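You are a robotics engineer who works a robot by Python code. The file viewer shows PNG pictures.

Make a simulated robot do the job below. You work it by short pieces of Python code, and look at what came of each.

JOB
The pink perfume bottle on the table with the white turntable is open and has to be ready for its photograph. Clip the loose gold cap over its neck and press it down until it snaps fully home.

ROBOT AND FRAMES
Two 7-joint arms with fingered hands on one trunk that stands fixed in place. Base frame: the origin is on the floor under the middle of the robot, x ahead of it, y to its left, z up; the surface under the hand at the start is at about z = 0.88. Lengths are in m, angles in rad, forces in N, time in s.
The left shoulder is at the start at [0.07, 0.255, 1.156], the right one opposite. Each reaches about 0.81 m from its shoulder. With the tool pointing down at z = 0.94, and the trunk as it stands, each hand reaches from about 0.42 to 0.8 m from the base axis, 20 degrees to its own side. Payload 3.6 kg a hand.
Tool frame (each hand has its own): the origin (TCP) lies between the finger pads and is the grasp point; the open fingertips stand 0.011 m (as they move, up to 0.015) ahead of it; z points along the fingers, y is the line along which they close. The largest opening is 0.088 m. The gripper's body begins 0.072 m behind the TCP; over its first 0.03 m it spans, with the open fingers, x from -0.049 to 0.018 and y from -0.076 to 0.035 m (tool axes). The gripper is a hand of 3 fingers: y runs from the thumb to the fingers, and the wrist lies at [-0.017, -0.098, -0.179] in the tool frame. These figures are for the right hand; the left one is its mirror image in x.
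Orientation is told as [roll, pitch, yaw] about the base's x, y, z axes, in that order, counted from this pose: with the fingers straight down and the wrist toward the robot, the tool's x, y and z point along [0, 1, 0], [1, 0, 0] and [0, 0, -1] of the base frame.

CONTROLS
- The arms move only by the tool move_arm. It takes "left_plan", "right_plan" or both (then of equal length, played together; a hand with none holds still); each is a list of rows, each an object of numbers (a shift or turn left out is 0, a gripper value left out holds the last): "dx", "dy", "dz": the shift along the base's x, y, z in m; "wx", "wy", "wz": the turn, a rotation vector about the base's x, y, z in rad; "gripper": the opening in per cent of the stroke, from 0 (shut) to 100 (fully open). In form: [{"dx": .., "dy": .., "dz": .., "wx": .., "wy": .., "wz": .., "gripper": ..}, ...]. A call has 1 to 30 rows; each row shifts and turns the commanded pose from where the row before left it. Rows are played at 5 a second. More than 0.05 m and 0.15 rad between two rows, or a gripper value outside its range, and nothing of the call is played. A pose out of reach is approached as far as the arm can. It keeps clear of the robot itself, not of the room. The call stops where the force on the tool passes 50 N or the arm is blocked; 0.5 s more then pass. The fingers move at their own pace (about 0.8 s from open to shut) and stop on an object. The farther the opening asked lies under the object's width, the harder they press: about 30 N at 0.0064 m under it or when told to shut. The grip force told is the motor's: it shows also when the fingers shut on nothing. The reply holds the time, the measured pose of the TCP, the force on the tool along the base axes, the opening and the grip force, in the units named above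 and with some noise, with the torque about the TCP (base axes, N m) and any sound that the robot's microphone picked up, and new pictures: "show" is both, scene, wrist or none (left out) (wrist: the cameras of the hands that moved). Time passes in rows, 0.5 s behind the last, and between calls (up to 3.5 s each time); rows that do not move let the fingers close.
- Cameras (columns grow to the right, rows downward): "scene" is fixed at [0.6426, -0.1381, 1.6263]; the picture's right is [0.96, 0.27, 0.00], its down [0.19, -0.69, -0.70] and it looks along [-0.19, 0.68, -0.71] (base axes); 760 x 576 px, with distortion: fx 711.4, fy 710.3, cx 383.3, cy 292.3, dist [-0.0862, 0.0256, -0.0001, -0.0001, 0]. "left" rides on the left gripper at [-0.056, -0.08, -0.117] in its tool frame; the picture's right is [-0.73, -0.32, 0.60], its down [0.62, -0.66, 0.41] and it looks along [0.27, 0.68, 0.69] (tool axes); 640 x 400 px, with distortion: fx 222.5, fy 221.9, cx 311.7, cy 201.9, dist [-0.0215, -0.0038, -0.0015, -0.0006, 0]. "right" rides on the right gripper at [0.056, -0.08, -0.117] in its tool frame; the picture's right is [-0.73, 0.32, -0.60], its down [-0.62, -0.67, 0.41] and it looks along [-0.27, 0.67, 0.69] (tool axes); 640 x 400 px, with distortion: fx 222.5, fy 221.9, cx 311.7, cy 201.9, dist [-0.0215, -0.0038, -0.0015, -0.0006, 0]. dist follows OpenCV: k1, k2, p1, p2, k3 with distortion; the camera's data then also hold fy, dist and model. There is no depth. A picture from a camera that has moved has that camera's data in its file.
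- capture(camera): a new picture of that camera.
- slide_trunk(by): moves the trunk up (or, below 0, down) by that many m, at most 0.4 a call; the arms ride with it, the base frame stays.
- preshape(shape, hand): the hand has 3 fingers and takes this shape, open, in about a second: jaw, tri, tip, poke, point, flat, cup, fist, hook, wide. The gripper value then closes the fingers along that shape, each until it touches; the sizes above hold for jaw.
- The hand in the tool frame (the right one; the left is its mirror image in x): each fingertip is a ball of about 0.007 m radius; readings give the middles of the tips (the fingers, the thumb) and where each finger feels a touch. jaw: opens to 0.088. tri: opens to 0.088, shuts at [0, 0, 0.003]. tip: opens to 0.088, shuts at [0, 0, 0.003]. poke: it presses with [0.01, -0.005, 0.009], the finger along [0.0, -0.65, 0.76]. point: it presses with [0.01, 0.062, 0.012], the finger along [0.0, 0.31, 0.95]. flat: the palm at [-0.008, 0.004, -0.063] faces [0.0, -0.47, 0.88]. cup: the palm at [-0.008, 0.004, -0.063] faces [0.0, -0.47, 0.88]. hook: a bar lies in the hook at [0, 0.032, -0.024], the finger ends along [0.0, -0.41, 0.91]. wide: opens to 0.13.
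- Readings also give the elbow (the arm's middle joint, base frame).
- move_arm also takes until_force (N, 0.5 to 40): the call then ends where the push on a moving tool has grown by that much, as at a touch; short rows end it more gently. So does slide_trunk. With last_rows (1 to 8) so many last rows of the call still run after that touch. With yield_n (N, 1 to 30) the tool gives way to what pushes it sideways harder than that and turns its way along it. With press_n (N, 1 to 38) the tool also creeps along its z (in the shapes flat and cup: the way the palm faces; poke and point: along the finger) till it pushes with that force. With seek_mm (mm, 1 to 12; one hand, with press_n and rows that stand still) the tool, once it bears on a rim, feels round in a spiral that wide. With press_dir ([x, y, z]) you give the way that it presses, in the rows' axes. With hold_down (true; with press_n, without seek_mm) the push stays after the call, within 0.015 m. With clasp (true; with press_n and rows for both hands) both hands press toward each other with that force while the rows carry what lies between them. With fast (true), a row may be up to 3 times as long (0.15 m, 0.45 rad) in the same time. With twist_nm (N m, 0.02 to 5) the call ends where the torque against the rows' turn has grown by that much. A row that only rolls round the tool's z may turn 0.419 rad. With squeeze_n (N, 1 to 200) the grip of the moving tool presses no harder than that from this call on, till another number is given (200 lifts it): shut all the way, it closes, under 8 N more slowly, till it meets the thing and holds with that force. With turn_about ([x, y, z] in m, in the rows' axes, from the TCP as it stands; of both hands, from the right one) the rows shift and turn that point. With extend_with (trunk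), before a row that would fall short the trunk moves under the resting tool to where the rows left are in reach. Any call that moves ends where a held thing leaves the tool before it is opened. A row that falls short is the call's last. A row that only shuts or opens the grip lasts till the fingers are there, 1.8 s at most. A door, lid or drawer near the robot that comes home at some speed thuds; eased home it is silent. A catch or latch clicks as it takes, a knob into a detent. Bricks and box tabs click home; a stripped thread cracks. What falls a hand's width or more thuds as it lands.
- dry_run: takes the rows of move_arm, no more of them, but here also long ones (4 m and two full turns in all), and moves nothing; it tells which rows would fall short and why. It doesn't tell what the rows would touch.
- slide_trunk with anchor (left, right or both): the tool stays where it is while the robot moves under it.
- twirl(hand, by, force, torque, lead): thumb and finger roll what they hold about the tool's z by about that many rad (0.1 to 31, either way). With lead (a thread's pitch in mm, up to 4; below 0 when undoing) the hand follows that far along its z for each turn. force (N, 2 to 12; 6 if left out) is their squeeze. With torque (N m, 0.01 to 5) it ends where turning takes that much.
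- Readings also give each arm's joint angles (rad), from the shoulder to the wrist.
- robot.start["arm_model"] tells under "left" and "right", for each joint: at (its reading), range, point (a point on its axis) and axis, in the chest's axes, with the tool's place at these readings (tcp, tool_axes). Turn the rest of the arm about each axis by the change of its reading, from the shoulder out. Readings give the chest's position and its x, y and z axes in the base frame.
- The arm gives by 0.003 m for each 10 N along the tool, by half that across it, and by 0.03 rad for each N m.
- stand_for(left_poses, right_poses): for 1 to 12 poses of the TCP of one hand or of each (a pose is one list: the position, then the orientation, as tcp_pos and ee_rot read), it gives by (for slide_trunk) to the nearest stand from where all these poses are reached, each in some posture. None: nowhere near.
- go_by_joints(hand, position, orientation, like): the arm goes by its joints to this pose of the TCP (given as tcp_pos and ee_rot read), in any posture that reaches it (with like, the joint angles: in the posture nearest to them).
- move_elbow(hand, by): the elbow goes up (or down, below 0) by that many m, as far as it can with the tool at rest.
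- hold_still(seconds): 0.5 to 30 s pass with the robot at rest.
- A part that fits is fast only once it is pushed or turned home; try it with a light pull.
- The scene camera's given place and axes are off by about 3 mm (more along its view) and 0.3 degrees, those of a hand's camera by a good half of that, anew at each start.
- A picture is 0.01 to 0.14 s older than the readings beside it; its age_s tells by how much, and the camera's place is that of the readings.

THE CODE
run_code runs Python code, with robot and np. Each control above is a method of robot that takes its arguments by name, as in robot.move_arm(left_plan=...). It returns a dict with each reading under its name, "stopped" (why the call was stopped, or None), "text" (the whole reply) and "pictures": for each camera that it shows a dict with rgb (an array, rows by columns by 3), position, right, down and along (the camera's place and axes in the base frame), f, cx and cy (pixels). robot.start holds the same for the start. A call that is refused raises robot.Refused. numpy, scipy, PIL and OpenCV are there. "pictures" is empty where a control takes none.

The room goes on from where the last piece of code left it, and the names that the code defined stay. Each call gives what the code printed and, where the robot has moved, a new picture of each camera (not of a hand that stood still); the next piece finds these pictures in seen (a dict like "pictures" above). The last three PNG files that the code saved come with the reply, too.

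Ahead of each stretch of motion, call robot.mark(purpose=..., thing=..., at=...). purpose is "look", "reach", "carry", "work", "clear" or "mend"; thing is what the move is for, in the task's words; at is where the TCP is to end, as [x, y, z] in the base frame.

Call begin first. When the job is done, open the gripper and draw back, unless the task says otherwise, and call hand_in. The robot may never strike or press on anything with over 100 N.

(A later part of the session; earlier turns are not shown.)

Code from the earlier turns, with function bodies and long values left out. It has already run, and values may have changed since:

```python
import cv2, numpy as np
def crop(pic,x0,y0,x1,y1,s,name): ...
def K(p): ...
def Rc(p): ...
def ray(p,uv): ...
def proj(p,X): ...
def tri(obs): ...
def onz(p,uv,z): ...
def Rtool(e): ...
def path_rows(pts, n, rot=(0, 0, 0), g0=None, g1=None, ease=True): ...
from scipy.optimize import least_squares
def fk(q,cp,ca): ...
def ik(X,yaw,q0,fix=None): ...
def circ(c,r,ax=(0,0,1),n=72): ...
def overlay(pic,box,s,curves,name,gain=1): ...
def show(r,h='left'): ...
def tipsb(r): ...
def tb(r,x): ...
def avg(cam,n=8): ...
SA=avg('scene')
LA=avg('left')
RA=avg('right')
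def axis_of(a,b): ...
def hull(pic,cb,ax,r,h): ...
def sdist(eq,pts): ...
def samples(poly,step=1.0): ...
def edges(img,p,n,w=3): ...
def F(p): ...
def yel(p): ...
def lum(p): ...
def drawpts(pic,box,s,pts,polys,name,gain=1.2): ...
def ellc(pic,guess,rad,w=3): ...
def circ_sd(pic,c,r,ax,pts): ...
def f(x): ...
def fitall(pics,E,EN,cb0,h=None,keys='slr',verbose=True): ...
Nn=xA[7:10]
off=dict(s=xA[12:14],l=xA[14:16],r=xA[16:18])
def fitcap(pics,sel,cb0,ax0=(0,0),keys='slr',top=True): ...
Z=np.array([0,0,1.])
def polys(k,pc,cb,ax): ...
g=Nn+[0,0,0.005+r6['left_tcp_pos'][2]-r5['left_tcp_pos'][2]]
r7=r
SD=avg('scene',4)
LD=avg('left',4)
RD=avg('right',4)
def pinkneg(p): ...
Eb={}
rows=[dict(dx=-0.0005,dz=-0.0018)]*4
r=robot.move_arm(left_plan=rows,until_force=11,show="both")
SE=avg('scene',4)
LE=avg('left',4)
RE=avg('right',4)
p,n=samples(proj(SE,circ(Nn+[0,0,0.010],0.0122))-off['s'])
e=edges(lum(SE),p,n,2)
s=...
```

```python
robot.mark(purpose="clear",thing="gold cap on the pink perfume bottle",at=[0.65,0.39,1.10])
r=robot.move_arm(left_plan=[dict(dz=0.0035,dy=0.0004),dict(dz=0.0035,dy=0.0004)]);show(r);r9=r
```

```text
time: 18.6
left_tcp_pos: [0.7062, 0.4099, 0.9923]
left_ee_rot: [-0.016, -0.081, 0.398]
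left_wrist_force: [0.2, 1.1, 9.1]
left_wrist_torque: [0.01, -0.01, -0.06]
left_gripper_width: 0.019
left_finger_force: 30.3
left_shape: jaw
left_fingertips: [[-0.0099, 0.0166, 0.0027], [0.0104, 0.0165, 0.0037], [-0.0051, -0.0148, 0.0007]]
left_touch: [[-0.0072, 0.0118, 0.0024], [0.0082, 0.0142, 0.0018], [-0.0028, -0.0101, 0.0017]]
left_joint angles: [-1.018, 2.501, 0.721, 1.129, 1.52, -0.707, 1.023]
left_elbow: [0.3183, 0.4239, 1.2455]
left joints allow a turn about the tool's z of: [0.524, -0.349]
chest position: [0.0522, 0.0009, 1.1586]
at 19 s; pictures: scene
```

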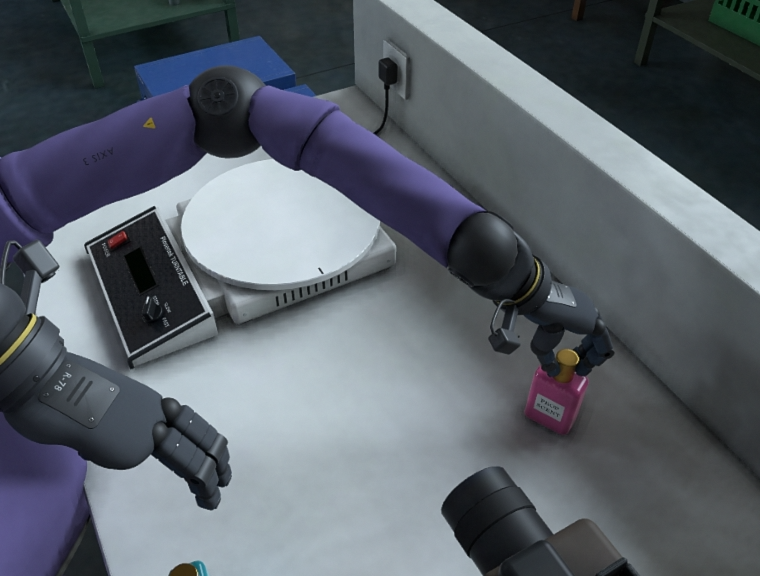

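```python
rows=[dict(dz=0.003,dy=0.0003),dict(dz=0.002,gripper=22),dict(dz=0.0005,gripper=42),dict(dz=0.001,gripper=58)]
rr,Q=path_rows([[0,0,0],[0,0,0.06],[-0.02,0,0.09],[-0.12,0.0,0.11]],9,(-0.02,0.075,0),58,100)
rows+=rr;print(Q.round(3))
dr=robot.dry_run(left_plan=rows)['text'];print(dr)
if dr.startswith('every row'):
    robot.mark(purpose="clear",thing="gold cap on the pink perfume bottle",at=[0.586,0.41,1.102])
    r=robot.move_arm(left_plan=rows,show="both");show(r);r10=r
    SF=avg('scene',6);LF=avg('left',6);RF=avg('right',6)
    drawpts(SF,(515,335,605,445),9,[],[],'a.png',1.3)
    u=proj(LF,Nn-[0,0,0.04])[0].astype(int)
    drawpts(LF,(max(u[0]-45,0),max(u[1]-45,0),u[0]+45,u[1]+45),10,[],[],'b.png',1.2)
    drawpts(RF,(125,5,195,95),11,[],[],'c.png',1.2)
```

```text
[[ 0.     0.     0.   ]
 [-0.     0.     0.009]
 [-0.002  0.     0.026]
 [-0.008  0.     0.048]
 [-0.023  0.     0.071]
 [-0.047  0.     0.087]
 [-0.072  0.     0.098]
 [-0.095  0.     0.104]
 [-0.111  0.     0.108]
 [-0.12   0.     0.11 ]]
every row is in reach
left fingertips at the last pose, as now bent (base frame): [[0.604, 0.408, 1.1], [0.596, 0.426, 1.1], [0.574, 0.4, 1.102]]
time: 22.0
left_tcp_pos: [0.5835, 0.4108, 1.1029]
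left_ee_rot: [-0.004, 0.0, 0.4]
left_wrist_force: [0.4, 1.2, -0.1]
left_wrist_torque: [0.01, -0.05, 0.0]
left_gripper_width: 0.0881
left_finger_force: 0.0
left_shape: jaw
left_fingertips: [[-0.01, 0.0507, 0.0039], [0.0103, 0.0511, 0.0035], [0.0003, -0.0507, 0.0008]]
left_joint angles: [-0.529, 2.232, 0.677, 1.637, 1.525, -1.058, 1.035]
left_elbow: [0.2129, 0.4913, 1.3028]
left joints allow a turn about the tool's z of: [1.92, -1.396]
chest position: [0.0529, 0.0028, 1.1577]
scene [0.00000000e+00 0.00000000e+00 2.22044605e-16]
left [0.00000000e+00 5.55111512e-17 2.22044605e-16]
right [0. 0. 0.]
at 22 s; pictures: scene, left, a.png, b.png, c.png
```

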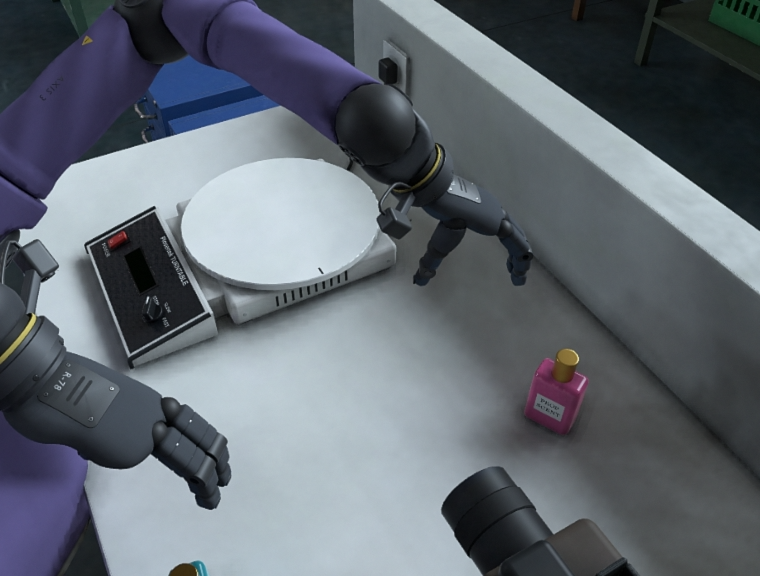

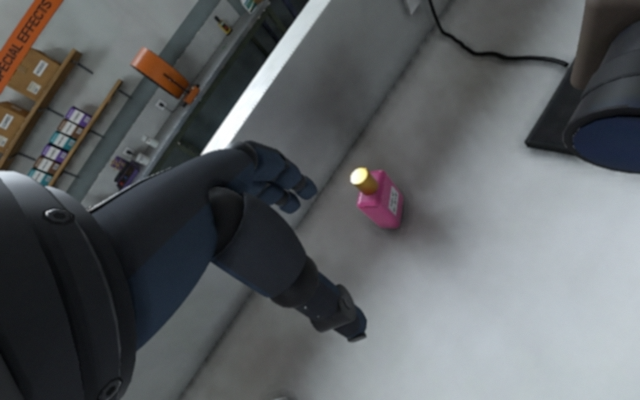

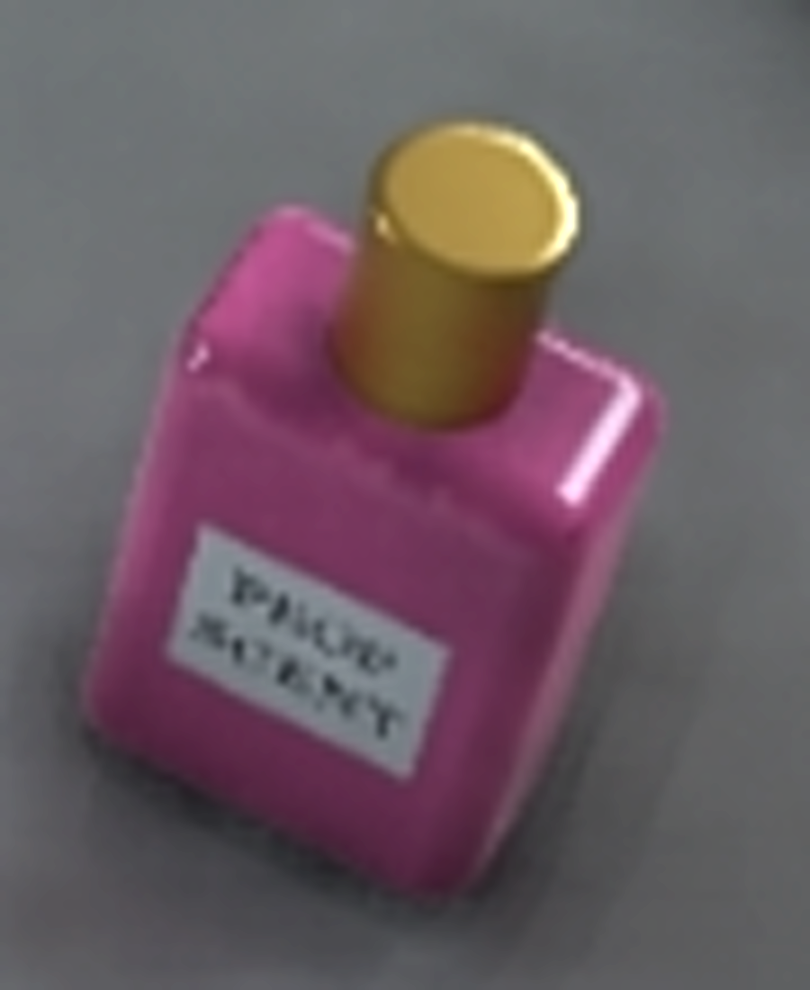

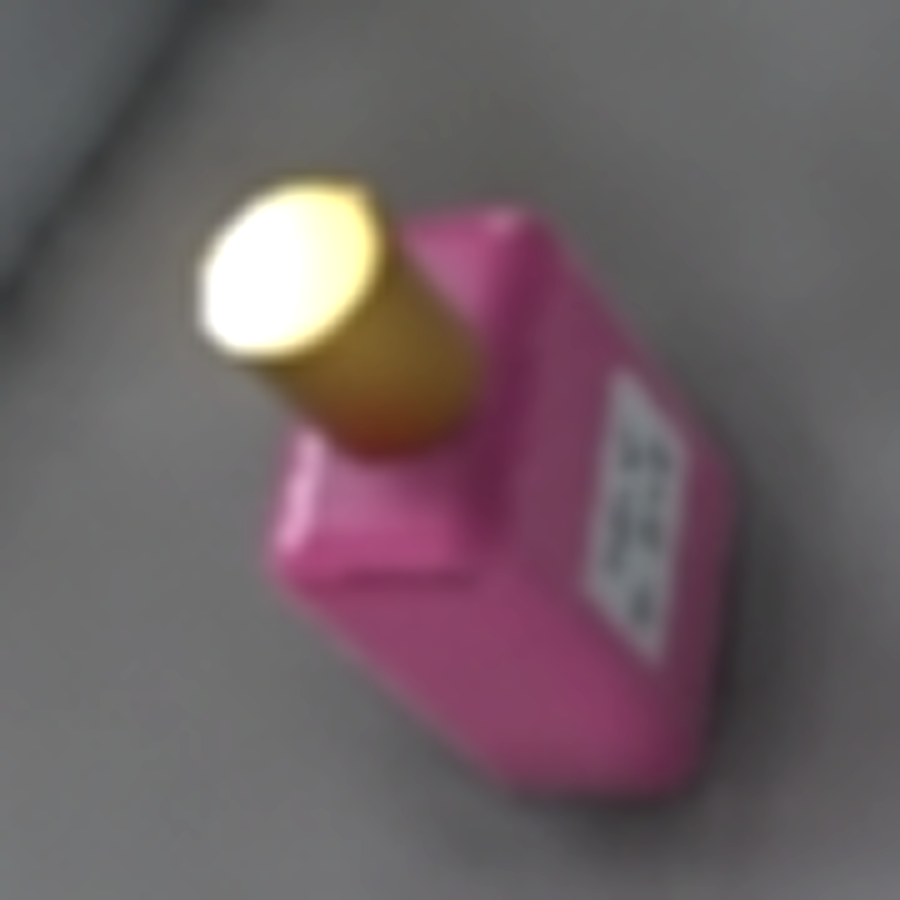

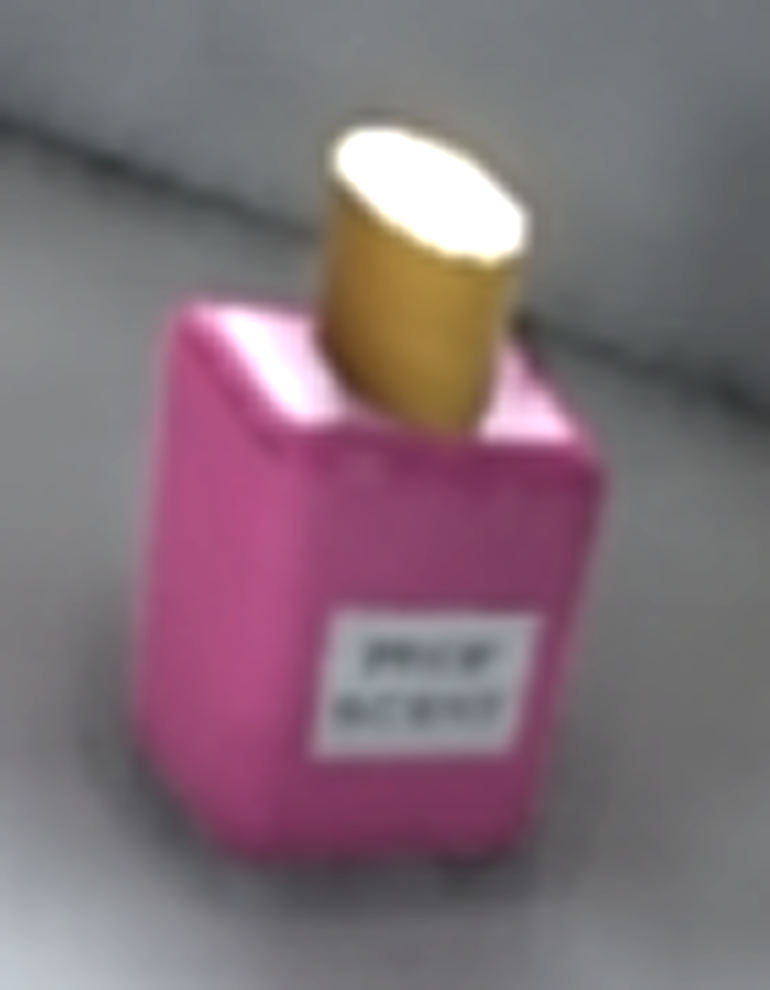

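```python
p,n=samples(proj(SF,circ(Nn+[0,0,0.010],0.0122))-off['s']);e=edges(lum(SF),p,n,2)
s=least_squares(lambda x:circ_sd(SF,Nn+[x[0],0,x[1]],x[2],(0,0,1),e[:,:2]+off['s']),[0,0.01,0.012],x_scale=1e-3,loss='soft_l1',f_scale=.3);print('cap top over neck top',s.x.round(4))
al=lambda p:np.ones(len(p),bool)
xF,EF=fitcap({'s':SF,'r':RF},{'s':al,'r':al},Nn-[0,0,0.022],keys='sr',top=None)
```

```text
cap top over neck top [0.0011 0.0101 0.0121]
sr cb-N [-0.0003 -0.0008 -0.021 ] tilt [0.012 0.012] rms 0.7
at 22 s; pictures: none, as the robot has not moved
```

Request:
hand_in()

```text
Handed in.
```

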